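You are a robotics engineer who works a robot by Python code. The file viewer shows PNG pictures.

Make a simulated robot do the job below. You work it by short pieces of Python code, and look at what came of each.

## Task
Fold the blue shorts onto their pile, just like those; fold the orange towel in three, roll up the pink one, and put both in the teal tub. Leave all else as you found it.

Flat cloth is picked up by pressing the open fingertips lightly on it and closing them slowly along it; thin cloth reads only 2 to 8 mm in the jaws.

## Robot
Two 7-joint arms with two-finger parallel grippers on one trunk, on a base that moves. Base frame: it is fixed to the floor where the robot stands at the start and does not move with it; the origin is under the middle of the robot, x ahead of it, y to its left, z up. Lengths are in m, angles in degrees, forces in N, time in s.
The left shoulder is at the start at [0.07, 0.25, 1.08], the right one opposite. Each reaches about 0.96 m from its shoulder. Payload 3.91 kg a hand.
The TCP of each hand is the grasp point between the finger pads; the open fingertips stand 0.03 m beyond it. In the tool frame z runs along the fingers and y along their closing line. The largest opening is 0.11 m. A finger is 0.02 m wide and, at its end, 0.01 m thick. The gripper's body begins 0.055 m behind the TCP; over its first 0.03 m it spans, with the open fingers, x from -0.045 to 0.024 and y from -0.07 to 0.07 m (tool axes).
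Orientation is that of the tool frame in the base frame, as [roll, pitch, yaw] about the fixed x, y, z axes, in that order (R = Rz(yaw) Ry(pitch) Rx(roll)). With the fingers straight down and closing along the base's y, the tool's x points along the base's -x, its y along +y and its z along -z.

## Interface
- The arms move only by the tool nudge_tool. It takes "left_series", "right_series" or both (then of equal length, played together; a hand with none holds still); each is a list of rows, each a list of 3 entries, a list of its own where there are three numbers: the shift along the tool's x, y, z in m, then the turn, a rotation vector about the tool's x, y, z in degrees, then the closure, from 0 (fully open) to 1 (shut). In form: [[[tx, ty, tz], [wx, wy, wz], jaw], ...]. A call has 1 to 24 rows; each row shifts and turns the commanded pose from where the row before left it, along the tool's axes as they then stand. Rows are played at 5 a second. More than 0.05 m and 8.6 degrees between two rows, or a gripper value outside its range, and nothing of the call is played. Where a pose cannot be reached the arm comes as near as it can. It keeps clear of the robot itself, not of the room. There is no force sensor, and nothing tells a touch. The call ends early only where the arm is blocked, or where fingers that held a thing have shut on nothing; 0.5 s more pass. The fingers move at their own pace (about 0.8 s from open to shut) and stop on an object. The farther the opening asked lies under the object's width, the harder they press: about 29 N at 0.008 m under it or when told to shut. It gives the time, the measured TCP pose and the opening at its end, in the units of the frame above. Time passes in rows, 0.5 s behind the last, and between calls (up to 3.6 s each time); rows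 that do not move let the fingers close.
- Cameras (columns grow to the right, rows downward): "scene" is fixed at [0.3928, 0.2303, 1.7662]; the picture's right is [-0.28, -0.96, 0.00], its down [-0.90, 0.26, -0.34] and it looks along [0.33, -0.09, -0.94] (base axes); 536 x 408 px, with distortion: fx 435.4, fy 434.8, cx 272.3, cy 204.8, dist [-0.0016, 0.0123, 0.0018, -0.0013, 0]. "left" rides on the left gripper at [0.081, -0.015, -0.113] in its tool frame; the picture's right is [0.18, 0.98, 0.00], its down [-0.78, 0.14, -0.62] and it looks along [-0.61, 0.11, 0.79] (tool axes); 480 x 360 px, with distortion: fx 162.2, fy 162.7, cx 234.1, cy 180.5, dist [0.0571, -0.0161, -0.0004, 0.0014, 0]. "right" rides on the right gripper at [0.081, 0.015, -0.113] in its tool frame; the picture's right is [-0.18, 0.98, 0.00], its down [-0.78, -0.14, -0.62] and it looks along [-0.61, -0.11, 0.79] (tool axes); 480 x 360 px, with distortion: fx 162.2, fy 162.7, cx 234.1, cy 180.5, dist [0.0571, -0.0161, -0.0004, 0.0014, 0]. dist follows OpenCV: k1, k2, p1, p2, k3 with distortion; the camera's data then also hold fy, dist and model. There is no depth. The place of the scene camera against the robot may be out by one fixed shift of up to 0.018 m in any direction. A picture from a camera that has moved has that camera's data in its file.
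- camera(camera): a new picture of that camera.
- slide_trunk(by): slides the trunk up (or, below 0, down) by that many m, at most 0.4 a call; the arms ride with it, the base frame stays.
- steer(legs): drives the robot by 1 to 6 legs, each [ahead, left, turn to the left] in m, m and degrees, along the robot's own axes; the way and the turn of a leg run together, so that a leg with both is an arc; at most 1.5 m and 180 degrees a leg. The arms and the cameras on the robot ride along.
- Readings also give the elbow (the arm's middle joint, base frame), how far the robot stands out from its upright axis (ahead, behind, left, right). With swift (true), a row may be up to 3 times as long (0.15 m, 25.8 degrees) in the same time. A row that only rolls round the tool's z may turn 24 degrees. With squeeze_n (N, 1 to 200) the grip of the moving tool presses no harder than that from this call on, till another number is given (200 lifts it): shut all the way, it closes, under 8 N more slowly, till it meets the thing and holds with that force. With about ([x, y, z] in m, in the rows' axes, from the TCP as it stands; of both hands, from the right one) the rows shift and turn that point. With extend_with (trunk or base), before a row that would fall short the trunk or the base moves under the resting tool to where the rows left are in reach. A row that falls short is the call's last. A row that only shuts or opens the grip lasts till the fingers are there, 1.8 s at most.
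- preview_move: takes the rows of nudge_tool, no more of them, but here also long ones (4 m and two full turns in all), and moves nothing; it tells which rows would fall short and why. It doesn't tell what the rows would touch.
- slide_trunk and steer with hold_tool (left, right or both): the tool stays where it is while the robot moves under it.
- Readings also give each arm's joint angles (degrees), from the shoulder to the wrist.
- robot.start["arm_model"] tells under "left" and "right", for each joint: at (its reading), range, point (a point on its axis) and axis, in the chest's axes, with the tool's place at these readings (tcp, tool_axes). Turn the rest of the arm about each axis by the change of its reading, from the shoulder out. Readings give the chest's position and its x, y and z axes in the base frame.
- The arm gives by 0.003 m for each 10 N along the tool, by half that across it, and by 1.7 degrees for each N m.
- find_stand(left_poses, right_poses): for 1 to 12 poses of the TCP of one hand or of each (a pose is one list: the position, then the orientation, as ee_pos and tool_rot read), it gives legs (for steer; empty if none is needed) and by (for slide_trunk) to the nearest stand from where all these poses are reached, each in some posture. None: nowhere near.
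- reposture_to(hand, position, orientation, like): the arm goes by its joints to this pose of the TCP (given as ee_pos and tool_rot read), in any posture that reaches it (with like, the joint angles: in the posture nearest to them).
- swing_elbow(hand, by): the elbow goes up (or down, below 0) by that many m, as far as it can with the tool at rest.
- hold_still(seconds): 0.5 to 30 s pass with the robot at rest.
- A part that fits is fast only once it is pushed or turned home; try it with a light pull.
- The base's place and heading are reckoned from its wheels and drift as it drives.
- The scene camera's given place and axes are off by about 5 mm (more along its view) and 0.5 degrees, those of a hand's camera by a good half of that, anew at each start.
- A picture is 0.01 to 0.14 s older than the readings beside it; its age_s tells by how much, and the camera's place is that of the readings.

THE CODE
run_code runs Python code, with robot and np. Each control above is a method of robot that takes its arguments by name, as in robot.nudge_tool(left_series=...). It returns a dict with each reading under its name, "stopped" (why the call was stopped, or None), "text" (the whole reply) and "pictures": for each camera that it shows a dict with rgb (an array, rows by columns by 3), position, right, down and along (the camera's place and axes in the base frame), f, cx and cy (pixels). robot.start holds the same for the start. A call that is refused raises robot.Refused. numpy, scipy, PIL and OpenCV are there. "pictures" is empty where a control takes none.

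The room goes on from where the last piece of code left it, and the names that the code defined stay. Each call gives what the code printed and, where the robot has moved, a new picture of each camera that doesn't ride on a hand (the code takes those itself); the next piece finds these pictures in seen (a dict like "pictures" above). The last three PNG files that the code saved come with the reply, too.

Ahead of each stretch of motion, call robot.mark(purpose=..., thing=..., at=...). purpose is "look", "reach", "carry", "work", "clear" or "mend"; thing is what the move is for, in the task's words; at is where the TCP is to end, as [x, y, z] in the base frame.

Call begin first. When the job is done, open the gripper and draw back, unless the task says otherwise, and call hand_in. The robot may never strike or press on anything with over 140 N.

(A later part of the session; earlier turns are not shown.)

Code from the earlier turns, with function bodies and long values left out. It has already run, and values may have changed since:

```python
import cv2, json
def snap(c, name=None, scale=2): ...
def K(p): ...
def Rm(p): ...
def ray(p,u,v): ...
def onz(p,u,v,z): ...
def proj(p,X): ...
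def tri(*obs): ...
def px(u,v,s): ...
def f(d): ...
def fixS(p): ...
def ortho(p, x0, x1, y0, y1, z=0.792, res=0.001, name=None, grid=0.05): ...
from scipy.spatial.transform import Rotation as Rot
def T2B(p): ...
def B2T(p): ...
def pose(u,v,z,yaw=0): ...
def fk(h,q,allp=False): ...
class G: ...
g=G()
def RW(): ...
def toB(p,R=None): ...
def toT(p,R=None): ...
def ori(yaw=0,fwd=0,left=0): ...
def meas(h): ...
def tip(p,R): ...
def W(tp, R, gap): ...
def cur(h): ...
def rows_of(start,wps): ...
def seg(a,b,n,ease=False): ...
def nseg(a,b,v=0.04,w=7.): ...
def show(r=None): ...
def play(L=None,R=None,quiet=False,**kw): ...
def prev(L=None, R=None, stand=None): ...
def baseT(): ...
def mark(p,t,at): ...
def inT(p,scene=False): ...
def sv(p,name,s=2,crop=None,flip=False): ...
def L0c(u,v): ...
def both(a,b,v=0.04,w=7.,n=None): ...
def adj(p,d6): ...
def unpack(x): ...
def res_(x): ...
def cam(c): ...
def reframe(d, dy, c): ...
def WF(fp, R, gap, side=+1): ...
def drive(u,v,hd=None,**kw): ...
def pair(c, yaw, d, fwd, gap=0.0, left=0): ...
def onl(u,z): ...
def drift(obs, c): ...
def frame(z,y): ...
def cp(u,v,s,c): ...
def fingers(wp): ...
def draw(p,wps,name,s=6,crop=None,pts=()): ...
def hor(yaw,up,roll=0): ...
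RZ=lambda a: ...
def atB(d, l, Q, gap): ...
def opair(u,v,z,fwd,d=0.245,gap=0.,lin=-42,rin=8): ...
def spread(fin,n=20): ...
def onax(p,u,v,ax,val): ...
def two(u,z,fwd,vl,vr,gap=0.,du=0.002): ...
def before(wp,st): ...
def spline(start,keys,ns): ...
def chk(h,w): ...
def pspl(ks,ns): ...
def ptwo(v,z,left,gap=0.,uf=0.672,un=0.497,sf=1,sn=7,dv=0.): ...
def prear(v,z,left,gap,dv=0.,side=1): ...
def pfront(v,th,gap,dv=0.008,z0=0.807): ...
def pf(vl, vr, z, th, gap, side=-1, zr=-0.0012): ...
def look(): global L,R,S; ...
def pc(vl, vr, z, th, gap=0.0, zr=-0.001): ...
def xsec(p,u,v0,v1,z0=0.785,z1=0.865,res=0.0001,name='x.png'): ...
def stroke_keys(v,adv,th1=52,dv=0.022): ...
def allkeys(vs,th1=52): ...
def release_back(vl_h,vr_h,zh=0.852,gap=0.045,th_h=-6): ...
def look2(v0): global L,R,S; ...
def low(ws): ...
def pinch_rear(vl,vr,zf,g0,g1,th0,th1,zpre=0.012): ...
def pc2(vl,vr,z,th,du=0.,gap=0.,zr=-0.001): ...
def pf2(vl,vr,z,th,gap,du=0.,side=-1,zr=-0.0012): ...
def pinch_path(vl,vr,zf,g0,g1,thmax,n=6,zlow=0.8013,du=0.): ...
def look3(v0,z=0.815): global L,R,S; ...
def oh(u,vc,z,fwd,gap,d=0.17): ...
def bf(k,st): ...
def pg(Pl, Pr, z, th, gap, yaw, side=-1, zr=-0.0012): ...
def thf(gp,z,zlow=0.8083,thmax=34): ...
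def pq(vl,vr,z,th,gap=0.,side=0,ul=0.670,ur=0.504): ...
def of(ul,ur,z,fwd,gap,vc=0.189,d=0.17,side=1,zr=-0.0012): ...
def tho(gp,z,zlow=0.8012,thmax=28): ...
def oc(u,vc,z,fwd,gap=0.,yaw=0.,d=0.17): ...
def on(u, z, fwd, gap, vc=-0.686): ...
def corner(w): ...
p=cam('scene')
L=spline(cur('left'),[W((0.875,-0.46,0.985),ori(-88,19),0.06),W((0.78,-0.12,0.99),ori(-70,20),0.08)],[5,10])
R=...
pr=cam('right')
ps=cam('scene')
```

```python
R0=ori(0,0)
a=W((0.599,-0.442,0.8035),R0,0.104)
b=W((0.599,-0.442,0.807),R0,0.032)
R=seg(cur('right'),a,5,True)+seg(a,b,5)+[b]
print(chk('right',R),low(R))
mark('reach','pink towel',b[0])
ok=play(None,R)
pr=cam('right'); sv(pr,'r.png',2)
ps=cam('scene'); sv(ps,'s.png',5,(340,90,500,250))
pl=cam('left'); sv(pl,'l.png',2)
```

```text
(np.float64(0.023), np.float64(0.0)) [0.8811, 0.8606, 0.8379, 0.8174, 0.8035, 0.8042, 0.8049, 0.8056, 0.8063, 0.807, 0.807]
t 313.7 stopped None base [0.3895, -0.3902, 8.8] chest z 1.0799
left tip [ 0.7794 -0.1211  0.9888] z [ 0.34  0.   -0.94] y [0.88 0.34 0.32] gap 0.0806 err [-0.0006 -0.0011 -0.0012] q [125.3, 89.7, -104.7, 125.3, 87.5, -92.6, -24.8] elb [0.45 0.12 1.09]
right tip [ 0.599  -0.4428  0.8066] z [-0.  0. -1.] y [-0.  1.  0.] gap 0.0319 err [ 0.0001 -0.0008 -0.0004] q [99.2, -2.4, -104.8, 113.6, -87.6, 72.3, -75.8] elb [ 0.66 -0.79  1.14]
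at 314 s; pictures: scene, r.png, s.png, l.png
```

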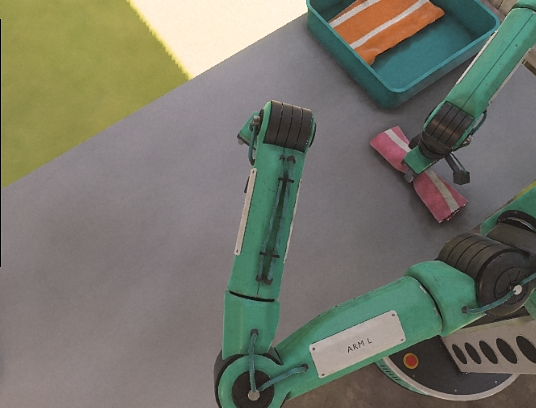

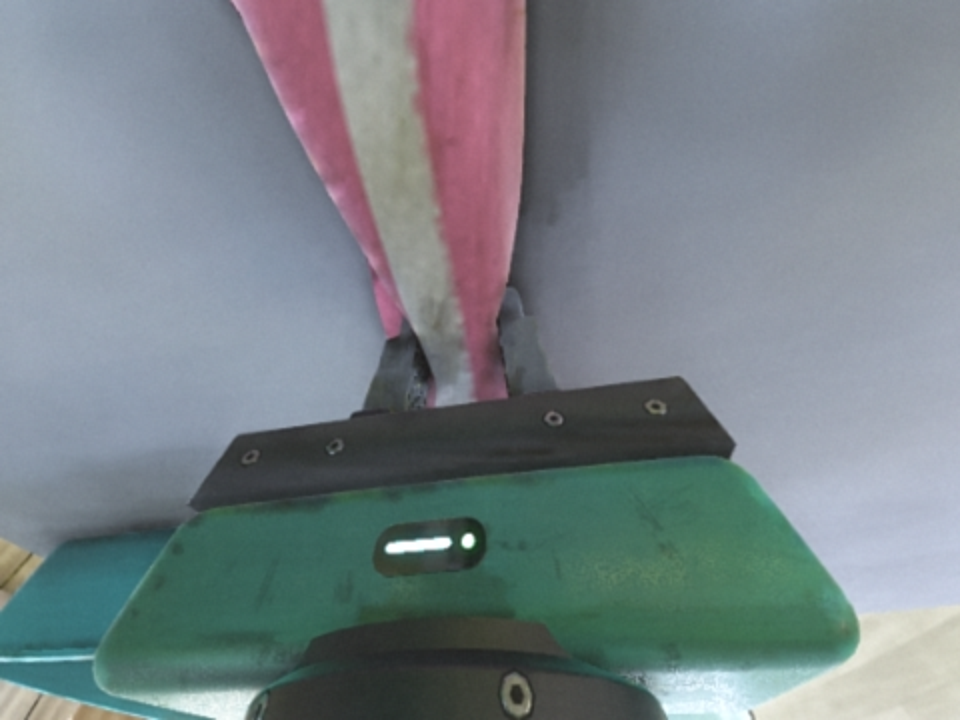

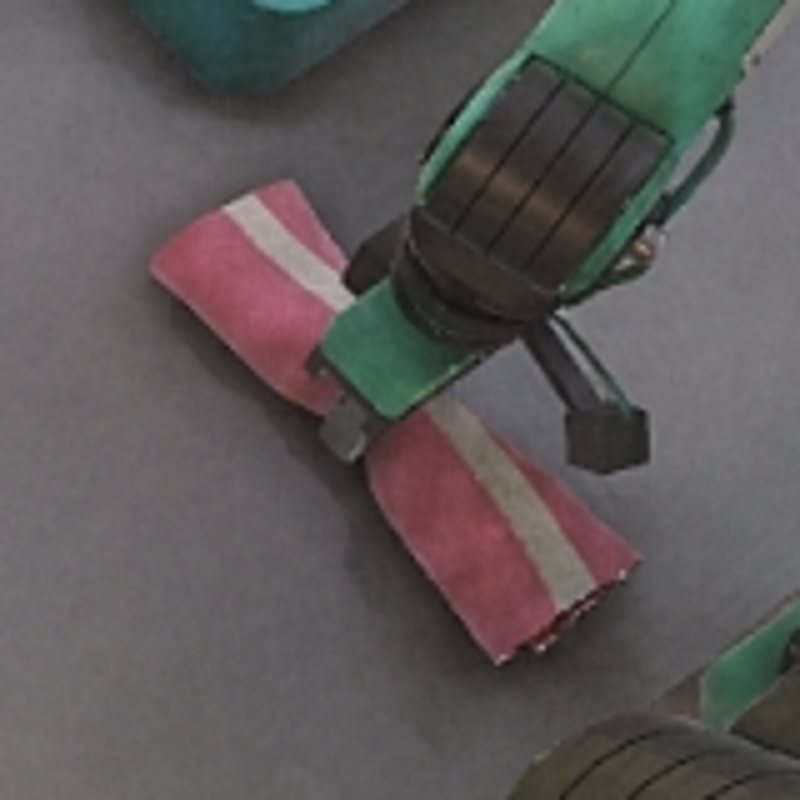

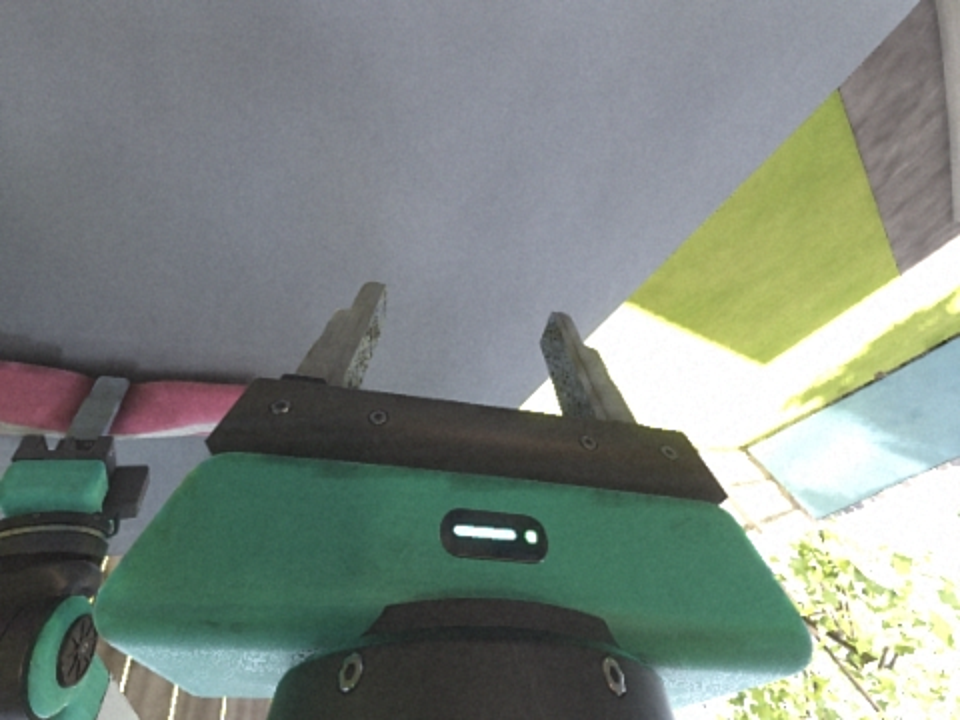

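```python
sv(pl,'l.png',7,(0,160,140,260),flip=True)
sv(pr,'r.png',6,(150,100,310,220))
for z in (0.80,0.82,0.84,0.86): print(z,proj(pl,[[0.63,-0.43,z],[0.56,-0.43,z]]).round(1))
print(g.st['text'][:900])
```

```text
0.8 [[ 79.3 194. ]
 [ 28.7 189.6]]
0.82 [[ 76.4 201.4]
 [ 23.3 197.9]]
0.84 [[ 73.1 209.4]
 [ 17.6 206.8]]
0.86 [[ 69.7 218.1]
 [ 11.4 216.6]]
t: 313.7
left_ee_pos: [0.7604, 0.1345, 1.017]
left_tool_rot: [161.1, 6.7, 128.0]
left_finger_gap: 0.0806
left_joint angles: [125.3, 89.7, -104.7, 125.3, 87.5, -92.6, -24.8]
left_elbow: [0.3761, 0.2618, 1.0889]
right_ee_pos: [0.7041, -0.225, 0.8366]
right_tool_rot: [179.9, -0.1, -160.9]
right_finger_gap: 0.0319
right_joint angles: [99.2, -2.4, -104.8, 113.6, -87.6, 72.3, -75.8]
right_elbow: [0.8791, -0.5338, 1.139]
right joints allow a turn about the tool's z of: [250.0, -90.0]
trunk travel left (down, up): [-0.515, 0.425]
robot x, y, heading: [0.3895, -0.3902, 8.8]
stands out: [0.54, 0.29, 0.72, 0.31]
chest position: [0.3895, -0.3911, 1.0799]
chest axes: [[0.9881, 0.1538, -0.0029], [-0.1538, 0.9881, -0.0022], [0.0025, 0.0026, 1.0]]
at 314 s; pictures: l.png, r.png
```

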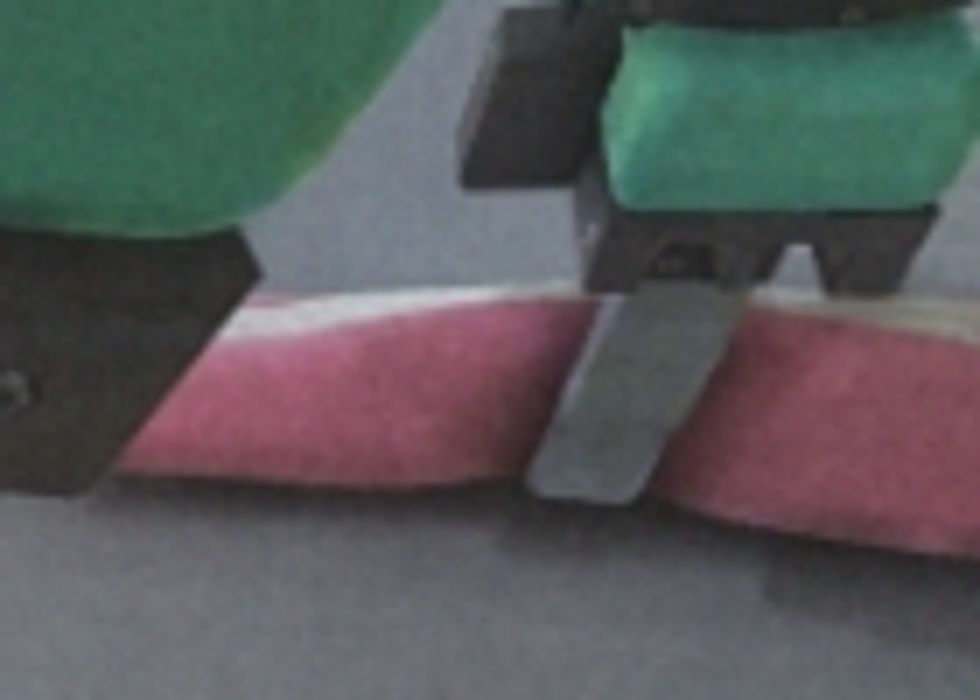

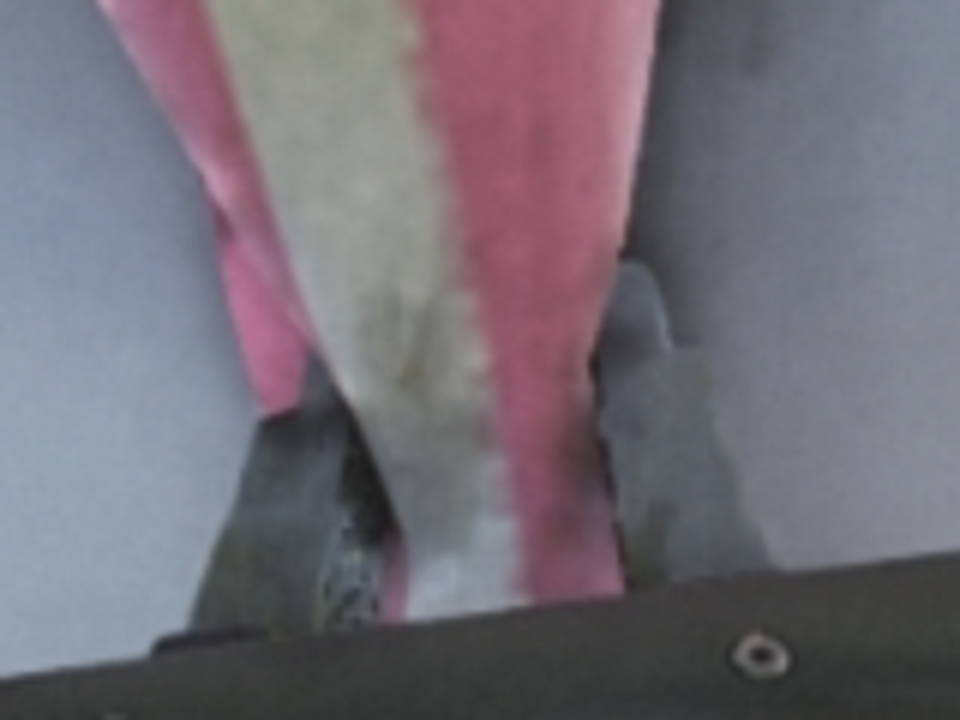

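```python
b=W((0.599,-0.442,0.807),R0,0.024)
c=W((0.602,-0.446,0.875),ori(-2,0),0.024)
R=[b]+seg(b,c,5,True)
print(chk('right',R))
mark('carry','pink towel',(0.845,-0.686,0.85))
ok=play(None,R)
pr=cam('right'); sv(pr,'r.png',2)
ps=cam('scene'); sv(ps,'s.png',5,(340,90,500,250))
pl=cam('left'); sv(pl,'l.png',5,(0,140,200,300),flip=True)
```

```text
(np.float64(0.017), np.float64(0.5))
t 315.5 stopped None base [0.3895, -0.3902, 8.8] chest z 1.0799
left tip [ 0.7793 -0.121   0.9888] z [ 0.34  0.   -0.94] y [0.88 0.34 0.32] gap 0.0806 err [-0.0007 -0.0011 -0.0012] q [125.3, 89.7, -104.7, 125.3, 87.5, -92.6, -24.9] elb [0.45 0.12 1.09]
right tip [ 0.6021 -0.4467  0.8744] z [ 0.  0. -1.] y [0.04 1.   0.  ] gap 0.0236 err [ 0.0001 -0.0007 -0.0006] q [104.1, 0.0, -97.9, 114.3, -80.3, 77.1, -75.8] elb [ 0.66 -0.81  1.18]
at 316 s; pictures: scene, r.png, s.png, l.png
```

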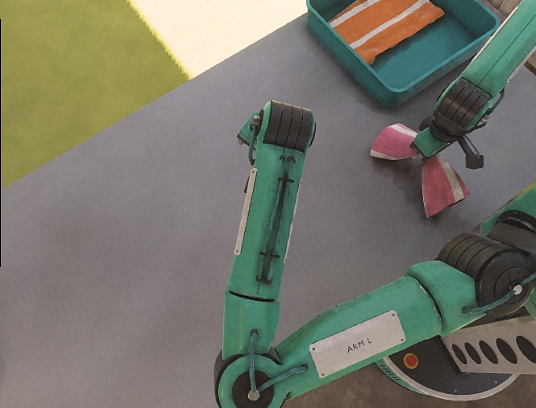

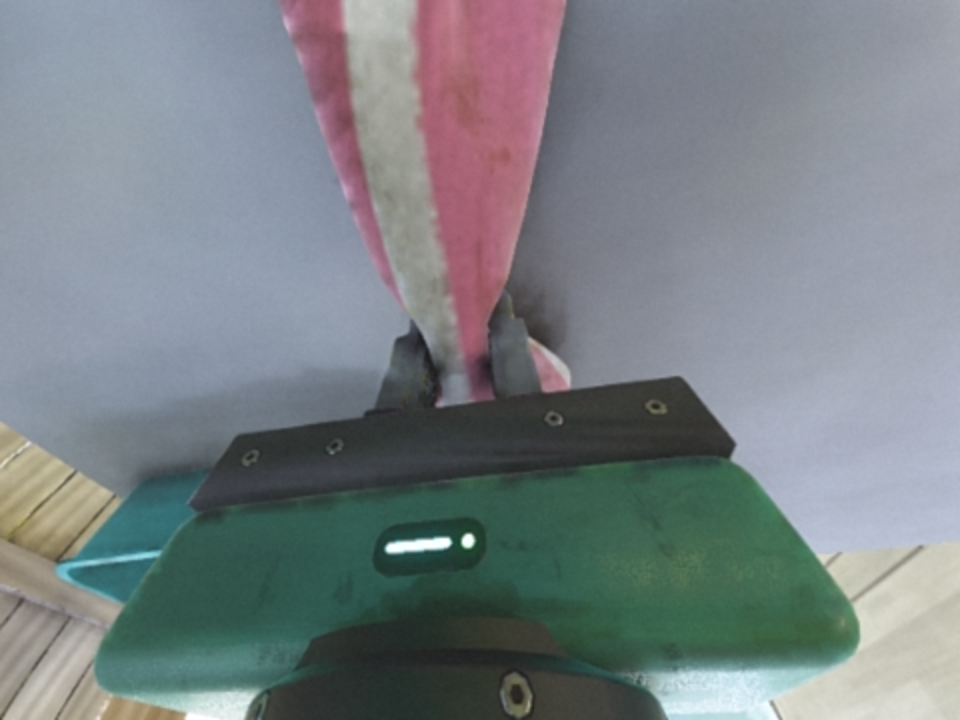

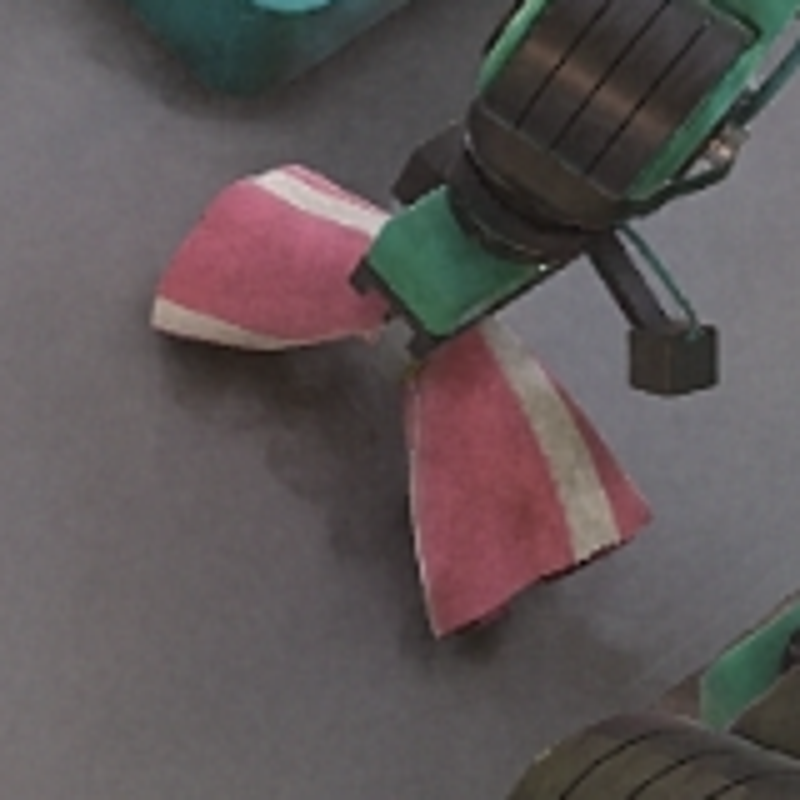

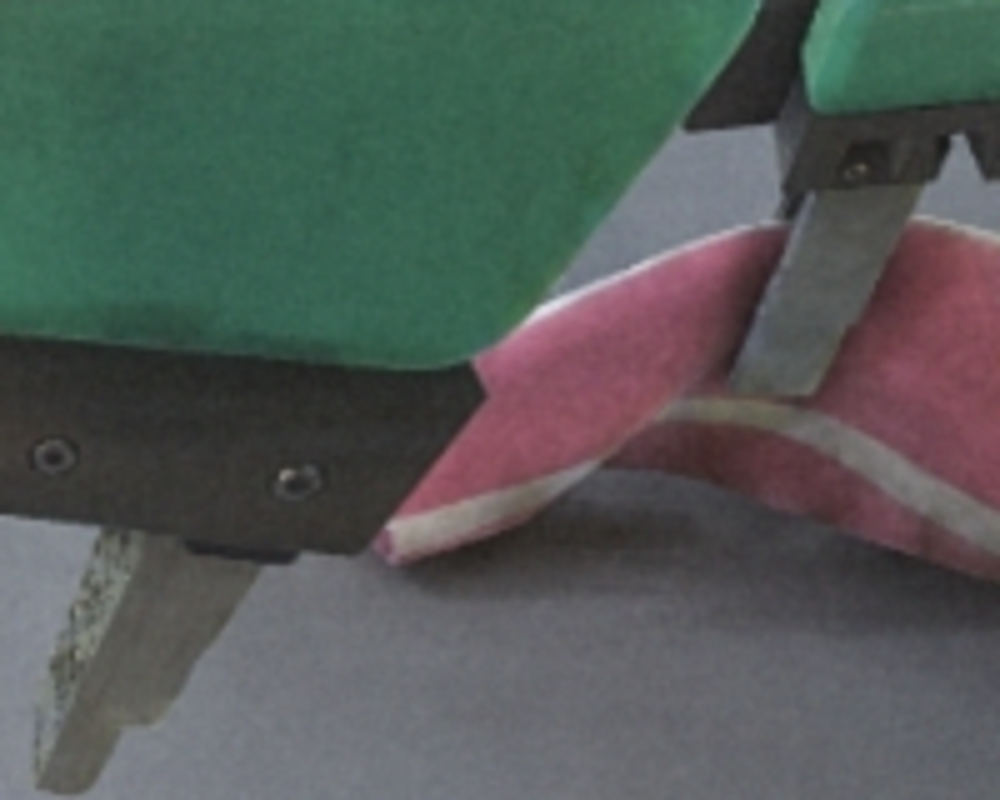

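```python
def rayof(p,px):
    K=np.array([[p['f'],0,p['cx']],[0,p['fy'],p['cy']],[0,0,1.]])
    n=cv2.undistortPointsIter(np.array([[px]],float),K,np.array(p['dist'],float),None,None,(3,100,1e-9))[0,0]
    d=Rm(p).T@np.array([n[0],n[1],1]);return np.array(p['position']),d/np.linalg.norm(d)
def tri2(*obs):
    A=np.zeros((3,3));b=np.zeros(3);rs=[rayof(p,px) for p,px in obs]
    for o,d in rs:
        M=np.eye(3)-np.outer(d,d);A+=M;b+=M@o
    X=np.linalg.solve(A,b);return X.round(4),[round(float(np.linalg.norm(np.cross(X-o,d))),4) for o,d in rs]
print(tri2((ps,(370,154.5)),(pl,(122.5,188))))
def onz(p,px,z):
    o,d=rayof(p,px);return (o+d*(z-o[2])/d[2]).round(3)
for px in [(370,154.5),(399,123),(427.3,216.5),(469.5,193),(440,213)]:
    print(px,[onz(ps,px,z) for z in (0.80,0.83)])
ortho(ps,0.42,0.80,-0.56,-0.30,z=0.82,res=0.0005,name='o.png')
sv(pl,'l.png',4,(0,100,240,300),flip=True)
```

```text
(array([ 0.7007, -0.3879,  0.8064]), [0.0002, 0.0002])
(370, 154.5) [array([ 0.702, -0.391,  0.8  ]), array([ 0.694, -0.376,  0.83 ])]
(399, 123) [array([ 0.727, -0.509,  0.8  ]), array([ 0.718, -0.491,  0.83 ])]
(427.3, 216.5) [array([ 0.499, -0.394,  0.8  ]), array([ 0.497, -0.379,  0.83 ])]
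(469.5, 193) [array([ 0.483, -0.517,  0.8  ]), array([ 0.482, -0.498,  0.83 ])]
(440, 213) [array([ 0.487, -0.424,  0.8  ]), array([ 0.486, -0.408,  0.83 ])]
at 316 s; pictures: o.png, l.png
```

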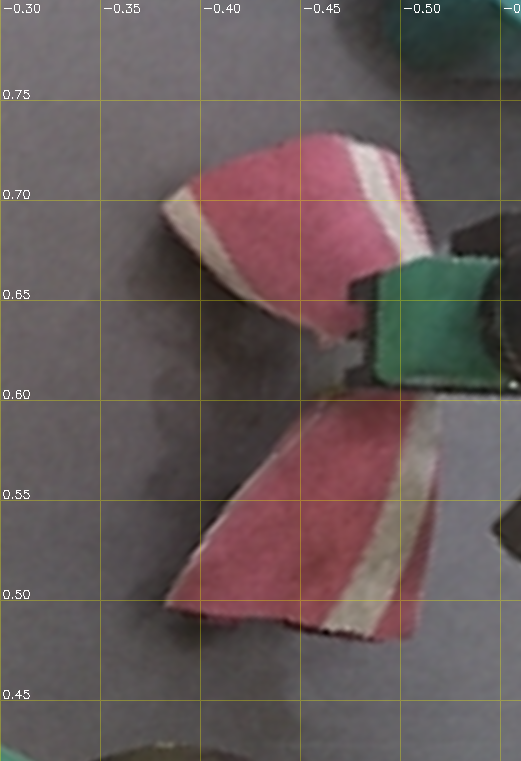

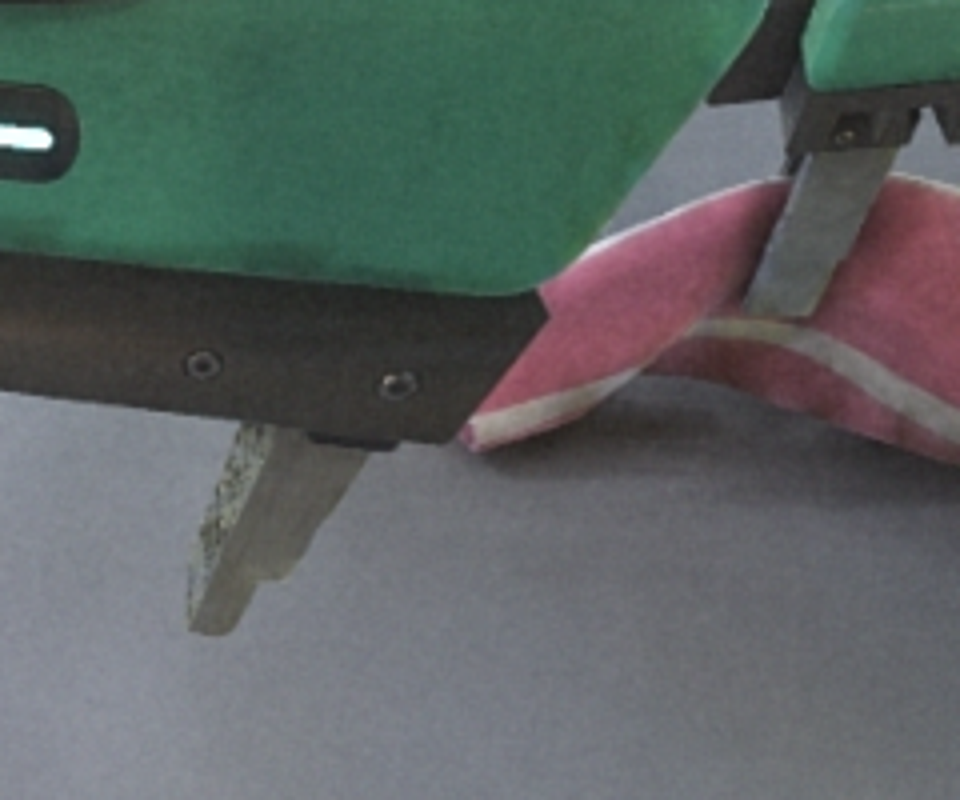

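```python
def onv(p,px,v):
    o,d=rayof(p,px);return (o+d*(v-o[1])/d[1]).round(3)
for q in [(780,181),(700,200),(650,220),(600,243),(900,176),(955,190)]:
    px=(240-q[0]/4,300-q[1]/4);print(q,[onv(pl,px,v) for v in (-0.445,-0.46,-0.475)])
for q in [(650,375),(720,378),(800,403),(955,465)]:
    px=(240-q[0]/4,300-q[1]/4);print('tail',q,[onv(pl,px,v) for v in (-0.42,-0.44,-0.46)])
# far end top, stripe's end as the scene camera sees it
for px in [(392,126),(463,199)]:
    print(px,[onv(ps,px,v) for v in (-0.445,-0.46,-0.475)])
sv(ps,'s.png',10,(405,150,485,230))
```

```text
(780, 181) [array([ 0.616, -0.445,  0.922]), array([ 0.613, -0.46 ,  0.915]), array([ 0.61 , -0.475,  0.908])]
(700, 200) [array([ 0.638, -0.445,  0.916]), array([ 0.636, -0.46 ,  0.908]), array([ 0.634, -0.475,  0.901])]
(650, 220) [array([ 0.652, -0.445,  0.907]), array([ 0.651, -0.46 ,  0.9  ]), array([ 0.649, -0.475,  0.892])]
(600, 243) [array([ 0.667, -0.445,  0.897]), array([ 0.666, -0.46 ,  0.889]), array([ 0.665, -0.475,  0.881])]
(900, 176) [array([ 0.583, -0.445,  0.921]), array([ 0.579, -0.46 ,  0.914]), array([ 0.575, -0.475,  0.907])]
(955, 190) [array([ 0.567, -0.445,  0.915]), array([ 0.562, -0.46 ,  0.907]), array([ 0.557, -0.475,  0.9  ])]
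tail (650, 375) [array([ 0.636, -0.42 ,  0.839]), array([ 0.633, -0.44 ,  0.824]), array([ 0.63, -0.46,  0.81])]
tail (720, 378) [array([ 0.612, -0.42 ,  0.839]), array([ 0.608, -0.44 ,  0.825]), array([ 0.603, -0.46 ,  0.81 ])]
tail (800, 403) [array([ 0.583, -0.42 ,  0.828]), array([ 0.578, -0.44 ,  0.813]), array([ 0.572, -0.46 ,  0.798])]
tail (955, 465) [array([ 0.529, -0.42 ,  0.801]), array([ 0.52 , -0.44 ,  0.784]), array([ 0.511, -0.46 ,  0.767])]
(392, 126) [array([ 0.709, -0.445,  0.874]), array([ 0.717, -0.46 ,  0.849]), array([ 0.724, -0.475,  0.824])]
(463, 199) [array([ 0.478, -0.445,  0.88 ]), array([ 0.479, -0.46 ,  0.855]), array([ 0.48 , -0.475,  0.83 ])]
at 316 s; pictures: s.png
```

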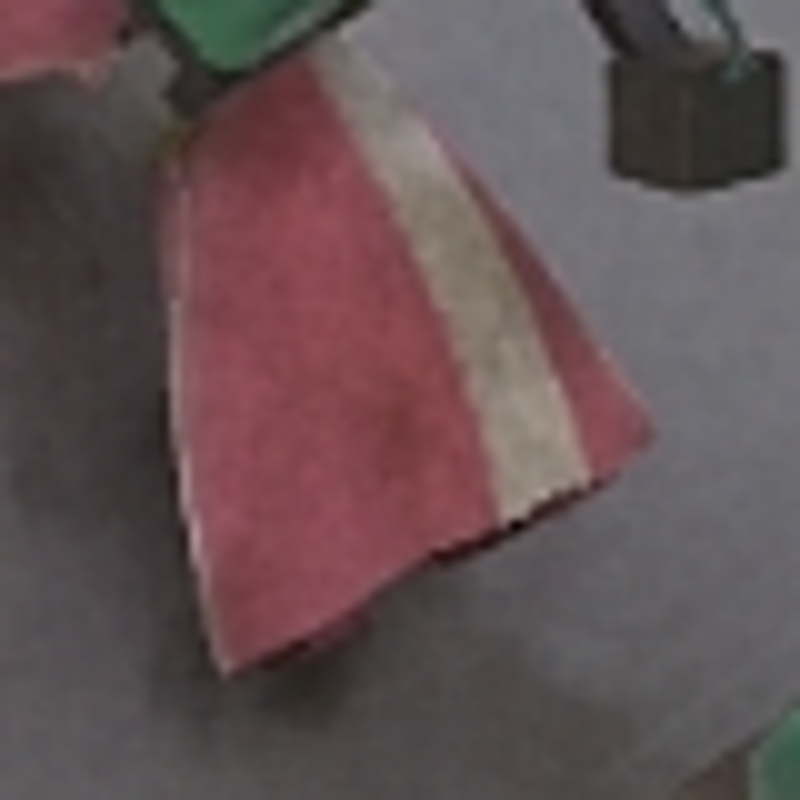

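```python
vc=-0.41
def pair(c,yaw,gap,d=0.078,lean=0,fwd=0):
    # c: centre between the two tips; yaw 0: left near, right far; yaw -90: left on the left
    Z=Rot.from_euler('z',yaw,degrees=True).as_matrix();ax=Z@np.array([1.,0,0])
    Rr=Rot.from_euler('y',-fwd,degrees=True).as_matrix()@Z@ori(0,lean)
    return W(np.array(c)-d*ax,Rr,gap),W(np.array(c)+d*ax,Rr,gap)
for lean in (0,-12,-20):
  for stand in (None,(0.248,-0.497,-10.2,-0.15),(0.17,-0.497,-10.2)):
    ks=[pair((0.6,vc,0.90),0,0.104,lean=lean),pair((0.6,vc,0.804),0,0.104,lean=lean),pair((0.6,vc,0.96),0,0.03,lean=lean),pair((0.72,-0.56,0.98),-45,0.03,lean=lean/2),pair((0.82,-0.686,0.96),-90,0.03),pair((0.85,-0.686,0.82),-90,0.03)]
    print('---',lean,stand)
    try: r=prev([k[0] for k in ks],[k[1] for k in ks],stand=stand)
    except Exception as e: print(e)
```

```text
--- 0 None
left hand would fall short: row 1, 2, 3, 4 (row 1: joint 4 at its end (1 is at the shoulder); short by 0.217 m and 40.0 degrees; another posture of the arm reaches the last pose; with extend_with the robot looks for a place from which the rows are in reach)
--- 0 (0.248, -0.497, -10.2, -0.15)
left hand would fall short: row 2, 3 (row 2: joint 4 at its end (1 is at the shoulder); short by 0.076 m and 0.0 degrees; another posture of the arm reaches the last pose; with extend_with the robot looks for a place from which the rows are in reach)
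--- 0 (0.17, -0.497, -10.2)
every row is in reach
--- -12 None
left hand would fall short: row 1, 2, 3, 4 (row 1: joint 4 at its end (1 is at the shoulder); short by 0.15 m and 29.0 degrees; another posture of the arm reaches the last pose; with extend_with the robot looks for a place from which the rows are in reach)
right hand would fall short: row 3, 4 (row 3: the arm would meet the other arm; short by 0.073 m and 0.0 degrees; another posture of the arm reaches the last pose; with extend_with the robot looks for a place from which the rows are in reach)
--- -12 (0.248, -0.497, -10.2, -0.15)
left hand would fall short: row 1, 2, 4 (row 1: the arm would meet the other arm; short by 0.065 m and 12.0 degrees; another posture of the arm reaches the last pose; with extend_with the robot looks for a place from which the rows are in reach)
right hand would fall short: row 1 (row 1: the arm would meet the other arm; short by 0.034 m and 2.0 degrees; another posture of the arm reaches the last pose; with extend_with the robot looks for a place from which the rows are in reach)
--- -12 (0.17, -0.497, -10.2)
left hand would fall short: row 1, 4 (row 1: the arm would meet the other arm; short by 0.071 m and 15.0 degrees; another posture of the arm reaches the last pose; with extend_with the robot looks for a place from which the rows are in reach)
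right hand would fall short: row 1, 4 (row 1: the arm would meet the other arm; short by 0.011 m and 1.0 degrees; another posture of the arm reaches the last pose; with extend_with the robot looks for a place from which the rows are in reach)
--- -20 None
left hand would fall short: row 1, 5 (row 1: the arm would meet the other arm; short by 0.094 m and 19.0 degrees; another posture of the arm reaches the last pose; with extend_with the robot looks for a place from which the rows are in reach)
right hand would fall short: row 1 (row 1: the arm would meet the other arm; short by 0.019 m and 4.0 degrees; another posture of the arm reaches the last pose; with extend_with the robot looks for a place from which the rows are in reach)
--- -20 (0.248, -0.497, -10.2, -0.15)
left hand would fall short: row 1, 5 (row 1: the arm would meet the other arm; short by 0.085 m and 18.0 degrees; another posture of the arm reaches the last pose; with extend_with the robot looks for a place from which the rows are in reach)
right hand would fall short: row 1 (row 1: the arm would meet the other arm; short by 0.049 m and 5.0 degrees; another posture of the arm reaches the last pose; with extend_with the robot looks for a place from which the rows are in reach)
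--- -20 (0.17, -0.497, -10.2)
left hand would fall short: row 1, 5 (row 1: the arm would meet the other arm; short by 0.081 m and 19.0 degrees; another posture of the arm reaches the last pose; with extend_with the robot looks for a place from which the rows are in reach)
right hand would fall short: row 1 (row 1: the arm would meet the other arm; short by 0.04 m and 5.0 degrees; another posture of the arm reaches the last pose; with extend_with the robot looks for a place from which the rows are in reach)
at 316 s; pictures: scene
```

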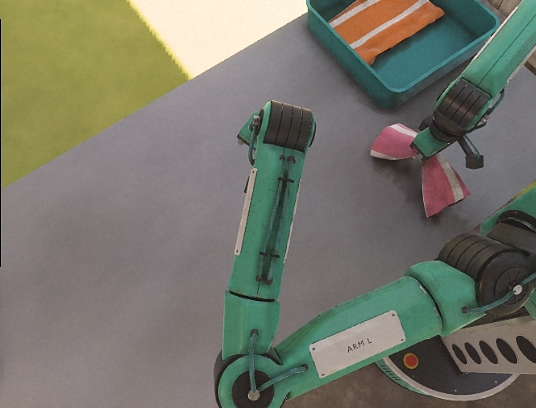

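```python
R=spline(cur('right'),[W((0.601,-0.428,0.852),ori(-1,0),0.024),W((0.600,-0.412,0.812),R0,0.024)],[3,4])
print(chk('right',R))
mark('mend','pink towel',(0.600,-0.412,0.842))
ok=play(None,R)
pr=cam('right'); sv(pr,'r.png',2)
ps=cam('scene'); sv(ps,'s.png',5,(340,90,500,250))
pl=cam('left'); sv(pl,'l.png',5,(0,140,200,300),flip=True)
```

```text
(np.float64(0.013), np.float64(0.3))
t 318.0 stopped None base [0.3895, -0.3902, 8.8] chest z 1.0785
left tip [ 0.7792 -0.1211  0.9889] z [ 0.34  0.   -0.94] y [0.88 0.34 0.32] gap 0.0806 err [-0.0008 -0.0012 -0.0011] q [125.4, 89.6, -104.6, 125.3, 87.7, -92.8, -24.8] elb [0.45 0.12 1.09]
right tip [ 0.5994 -0.4134  0.8114] z [-0.  0. -1.] y [-0.  1.  0.] gap 0.0236 err [-0.0006 -0.0014 -0.0006] q [99.6, -6.4, -103.7, 109.9, -86.0, 72.8, -75.6] elb [ 0.66 -0.76  1.14]
at 318 s; pictures: scene, r.png, s.png, l.png
```

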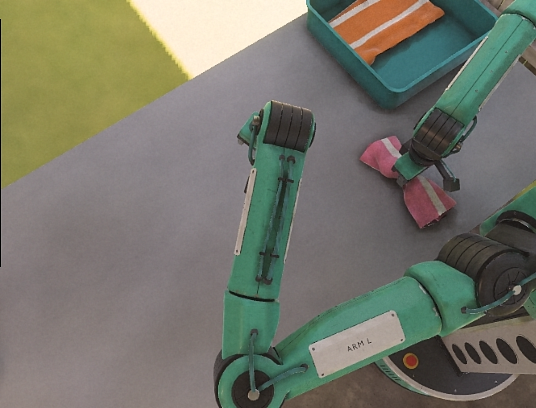

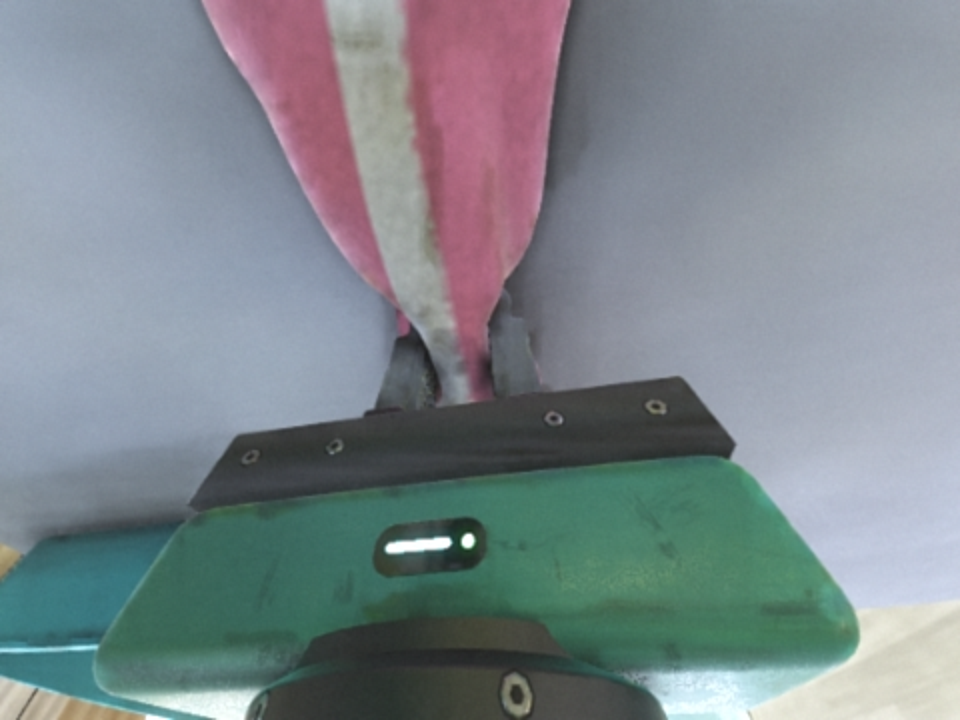

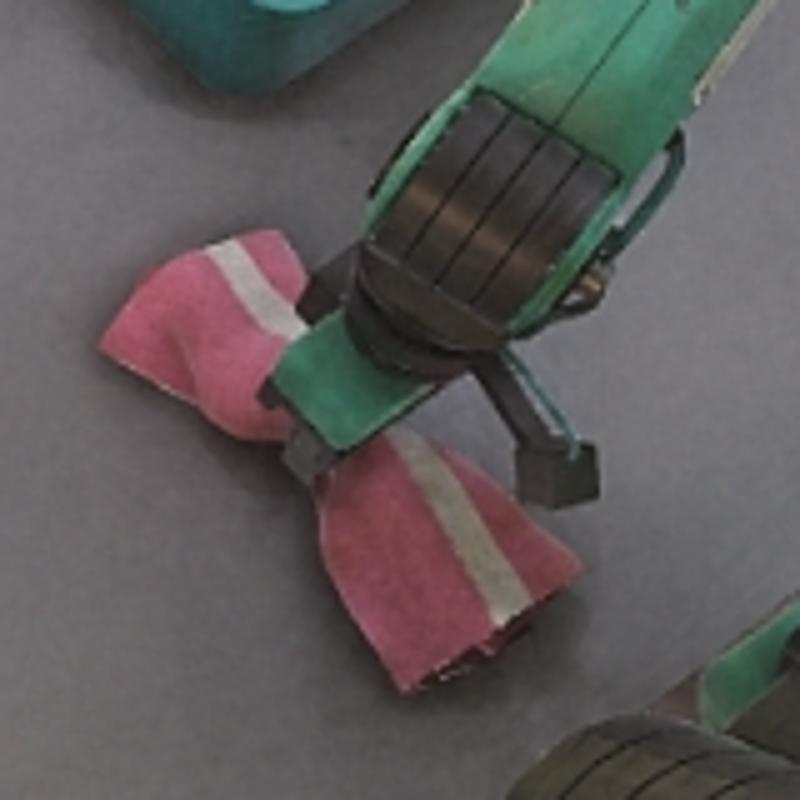

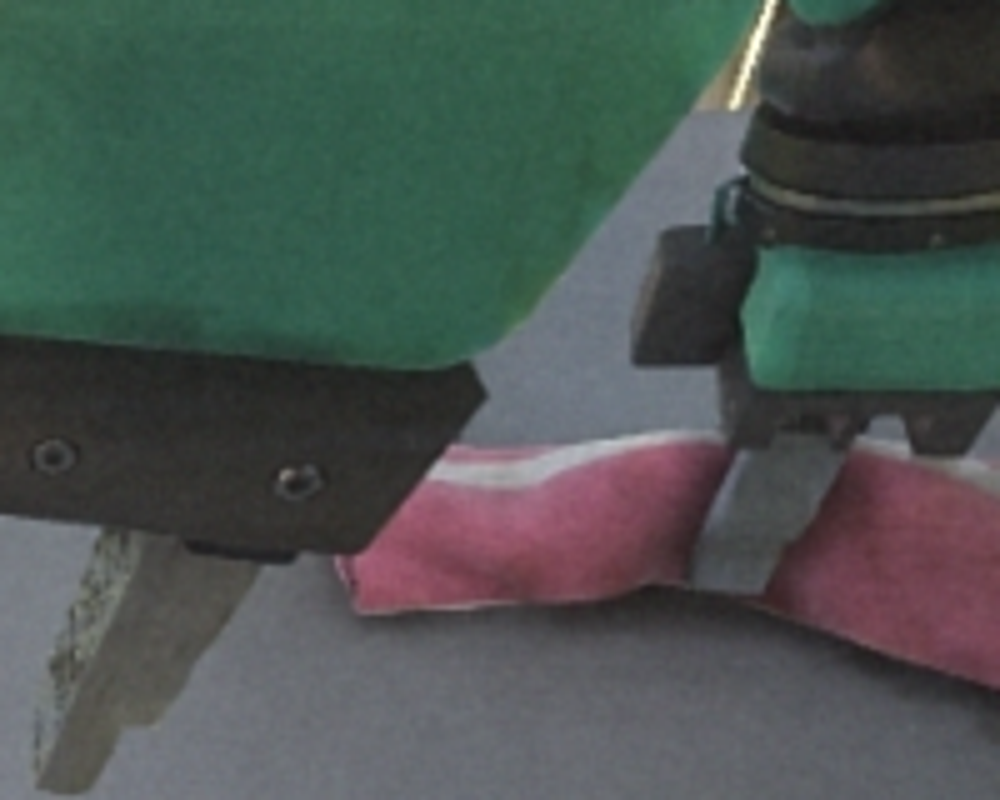

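```python
a=W((0.600,-0.412,0.812),R0,0.092)
R=seg(cur('right'),a,4)+spline(a,[W((0.606,-0.412,0.858),R0,0.104),W((0.672,-0.412,0.895),R0,0.11)],[3,4])
print(chk('right',R))
mark('mend','pink towel',(0.672,-0.412,0.925))
ok=play(None,R)
pr=cam('right'); sv(pr,'r.png',2)
ps=cam('scene'); sv(ps,'s.png',5,(340,90,500,250))
ortho(pr,0.42,0.80,-0.52,-0.30,z=0.82,res=0.0005,name='o.png');
```

```text
(np.float64(0.023), np.float64(0.0))
t 326.0 stopped None base [0.3895, -0.3902, 8.8] chest z 1.0785
left tip [ 0.7794 -0.1211  0.9888] z [ 0.34  0.   -0.94] y [0.88 0.34 0.32] gap 0.0806 err [-0.0006 -0.0011 -0.0012] q [125.4, 89.6, -104.6, 125.3, 87.7, -92.8, -24.8] elb [0.45 0.12 1.09]
right tip [ 0.6723 -0.4136  0.8944] z [ 0. -0. -1.] y [ 0.  1. -0.] gap 0.1075 err [ 0.0003 -0.0015 -0.0006] q [103.8, -3.6, -96.3, 99.8, -77.8, 80.8, -88.4] elb [ 0.66 -0.78  1.17]
at 326 s; pictures: scene, r.png, s.png, o.png
```

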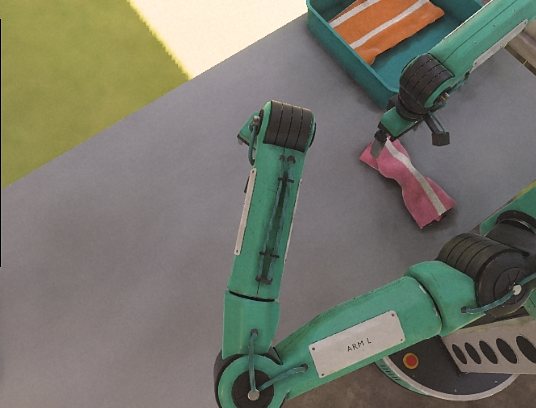

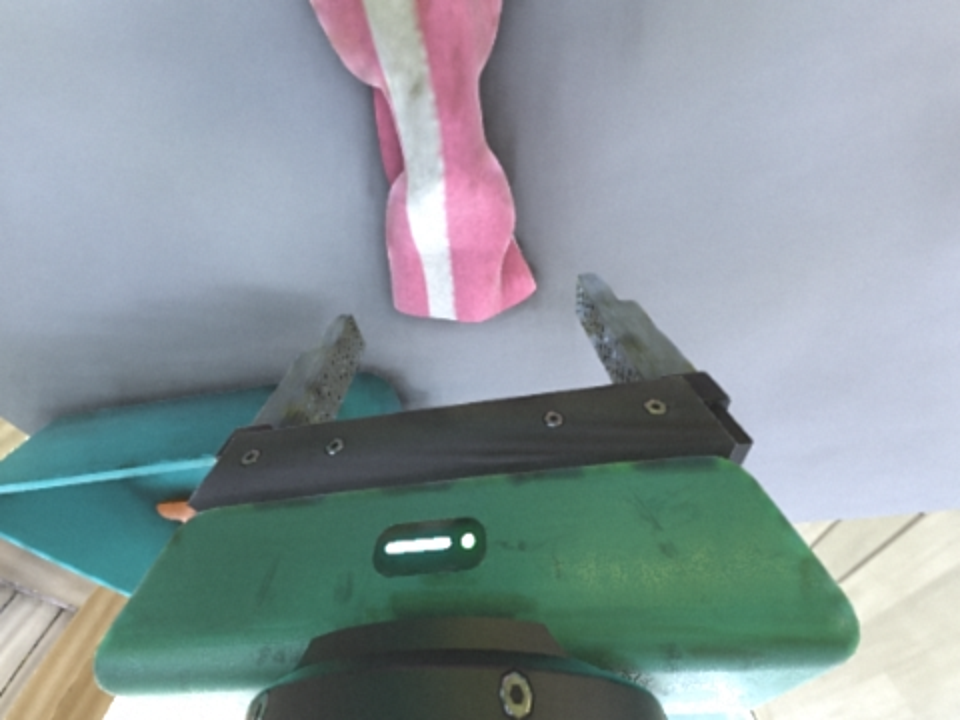

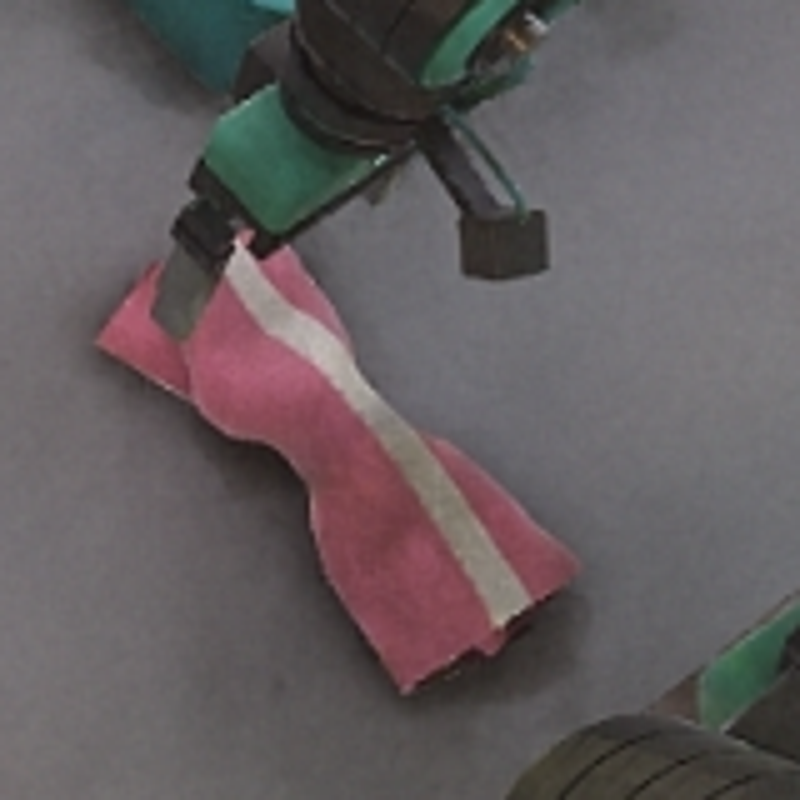

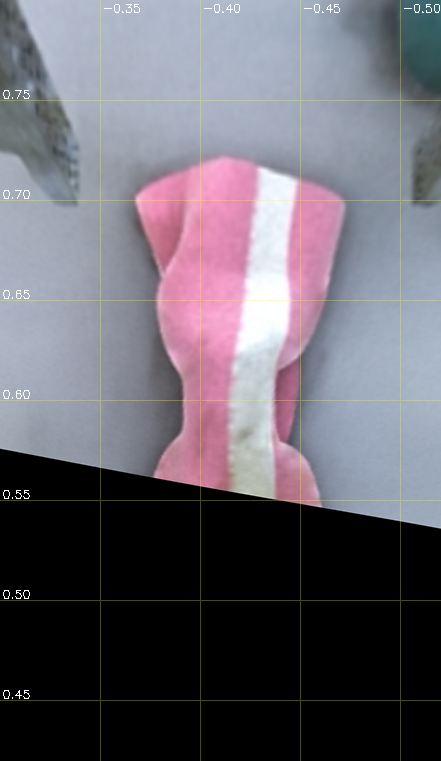

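```python
ortho(ps,0.42,0.80,-0.52,-0.30,z=0.82,res=0.0005,name='o.png');
mark('reach','pink towel',(0.672,-0.412,0.925))
drive(0.165,-0.497,-10.2,hold_tool='right')
pr=cam('right')
ortho(pr,0.42,0.80,-0.52,-0.30,z=0.82,res=0.0005,name='o2.png');
```

```text
[-0.0815690654537067, -0.01474293134523101, -0.04704466112598027]
t 328.5 stopped None base [0.3047, -0.4201, 8.8] chest z 1.0794
left tip [ 0.6969 -0.1209  0.989 ] z [ 0.34  0.   -0.94] y [0.88 0.34 0.32] gap 0.0806 err None q [125.4, 89.7, -104.7, 125.3, 87.6, -92.7, -24.8] elb [0.36 0.12 1.09]
right tip [ 0.6719 -0.4125  0.8934] z [ 0. -0. -1.] y [ 0.  1. -0.] gap 0.1075 err None q [101.9, -5.2, -97.5, 85.5, -77.7, 82.6, -101.0] elb [ 0.58 -0.77  1.16]
[  0.158  -0.498 -10.153]
at 329 s; pictures: scene, o.png, o2.png
```

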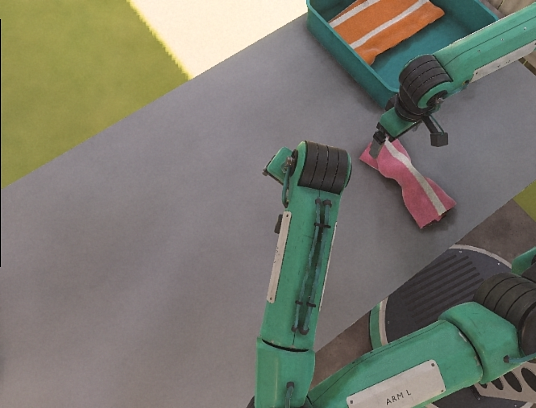

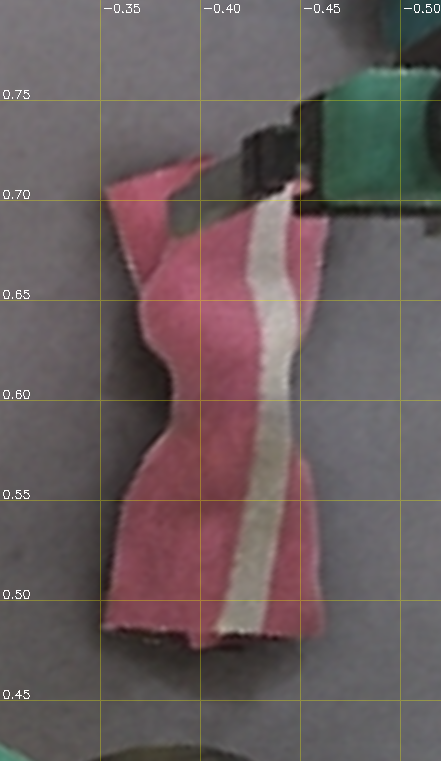

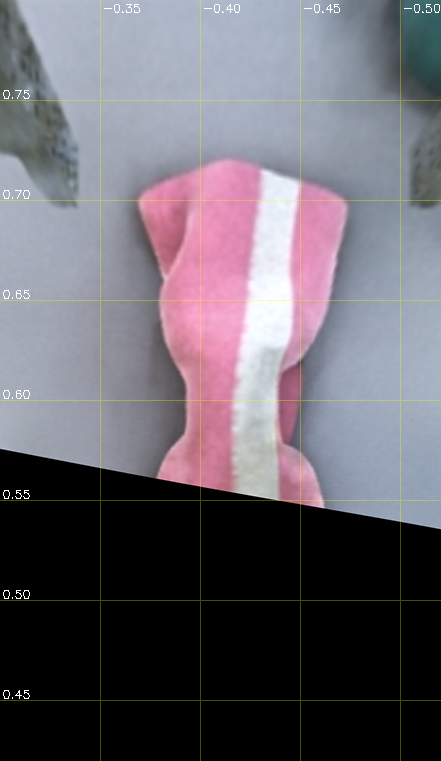

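```python
L=spline(cur('left'),[W((0.565,-0.26,0.955),ori(-28,8),0.098),W((0.521,-0.413,0.895),R0,0.11)],[6,6])
R=seg(cur('right'),W((0.676,-0.417,0.893),R0,0.11),12,True)
print(chk('left',L),chk('right',R))
r=prev(L,R)
if 'every row' in r['text']:
    mark('reach','pink towel',(0.521,-0.413,0.925))
    ok=play(L,R)
    pl=cam('left'); sv(pl,'l.png',2)
    ortho(pl,0.42,0.80,-0.52,-0.30,z=0.82,res=0.0005,name='o.png');
```

```text
(np.float64(0.036), np.float64(7.3)) (np.float64(0.001), np.float64(0.0))
left hand would fall short: row 7, 8, 9, 10, 11 (row 7: joint 4 at its end (1 is at the shoulder); short by 0.031 m and 5.0 degrees; another posture of the arm reaches the last pose; with extend_with the robot looks for a place from which the rows are in reach)
at 329 s; pictures: scene
```

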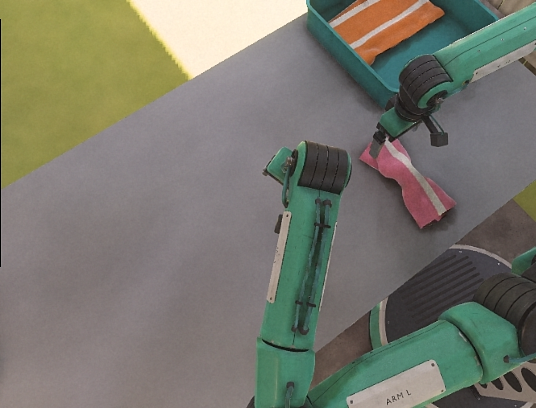

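```python
best=None
for k1,k2 in [(((0.60,-0.235,0.99),(-33,4)),((0.538,-0.335,0.975),(-10,-2))),
              (((0.60,-0.225,1.0),(-33,3)),((0.532,-0.335,0.99),(-10,-3))),
              (((0.61,-0.235,1.01),(-33,0)),((0.535,-0.335,1.0),(-10,-5)))]:
    L=spline(cur('left'),[W(k1[0],ori(*k1[1]),0.095),W(k2[0],ori(*k2[1]),0.105),W((0.521,-0.413,0.895),R0,0.11)],[6,4,5])
    R=seg(cur('right'),W((0.678,-0.417,0.893),R0,0.11),15,True)
    print(chk('left',L))
    r=prev(L,R)
    if 'every row' in r['text'] and best is None: best=(L,R)
```

```text
(np.float64(0.032), np.float64(6.7))
every row is in reach
(np.float64(0.036), np.float64(6.8))
every row is in reach
(np.float64(0.035), np.float64(7.0))
every row is in reach
at 329 s; pictures: scene
```

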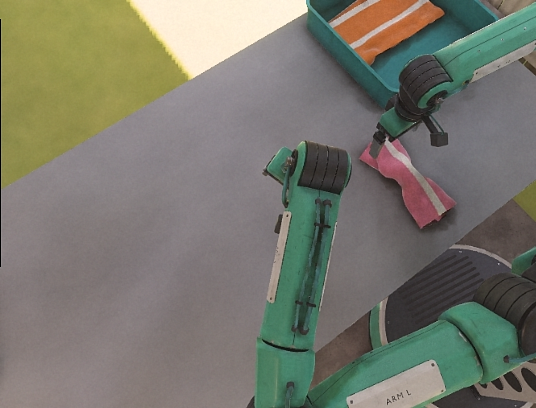

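```python
mark('reach','pink towel',(0.521,-0.413,0.925))
ok=play(*best)
pl=cam('left'); sv(pl,'l.png',2)
ortho(pl,0.42,0.80,-0.52,-0.30,z=0.82,res=0.0005,name='o.png')
xsec(pl,0.481,-0.48,-0.34,res=0.00015,name='x.png')
```

```text
t 331.9 stopped None base [0.3048, -0.4201, 8.8] chest z 1.0787
left tip [ 0.5211 -0.4136  0.8952] z [-0. -0. -1.] y [-0.  1. -0.] gap 0.1083 err [ 0.0002 -0.0005  0.0002] q [117.3, 42.1, -109.7, 142.5, 101.9, -73.9, 105.5] elb [ 0.59 -0.06  1.22]
right tip [ 0.6784 -0.417   0.8938] z [-0. -0. -1.] y [ 0.  1. -0.] gap 0.1075 err [0.0004 0.0001 0.0008] q [101.9, -5.0, -97.5, 84.8, -77.6, 82.9, -101.9] elb [ 0.58 -0.77  1.16]
at 332 s; pictures: scene, l.png, o.png, x.png
```

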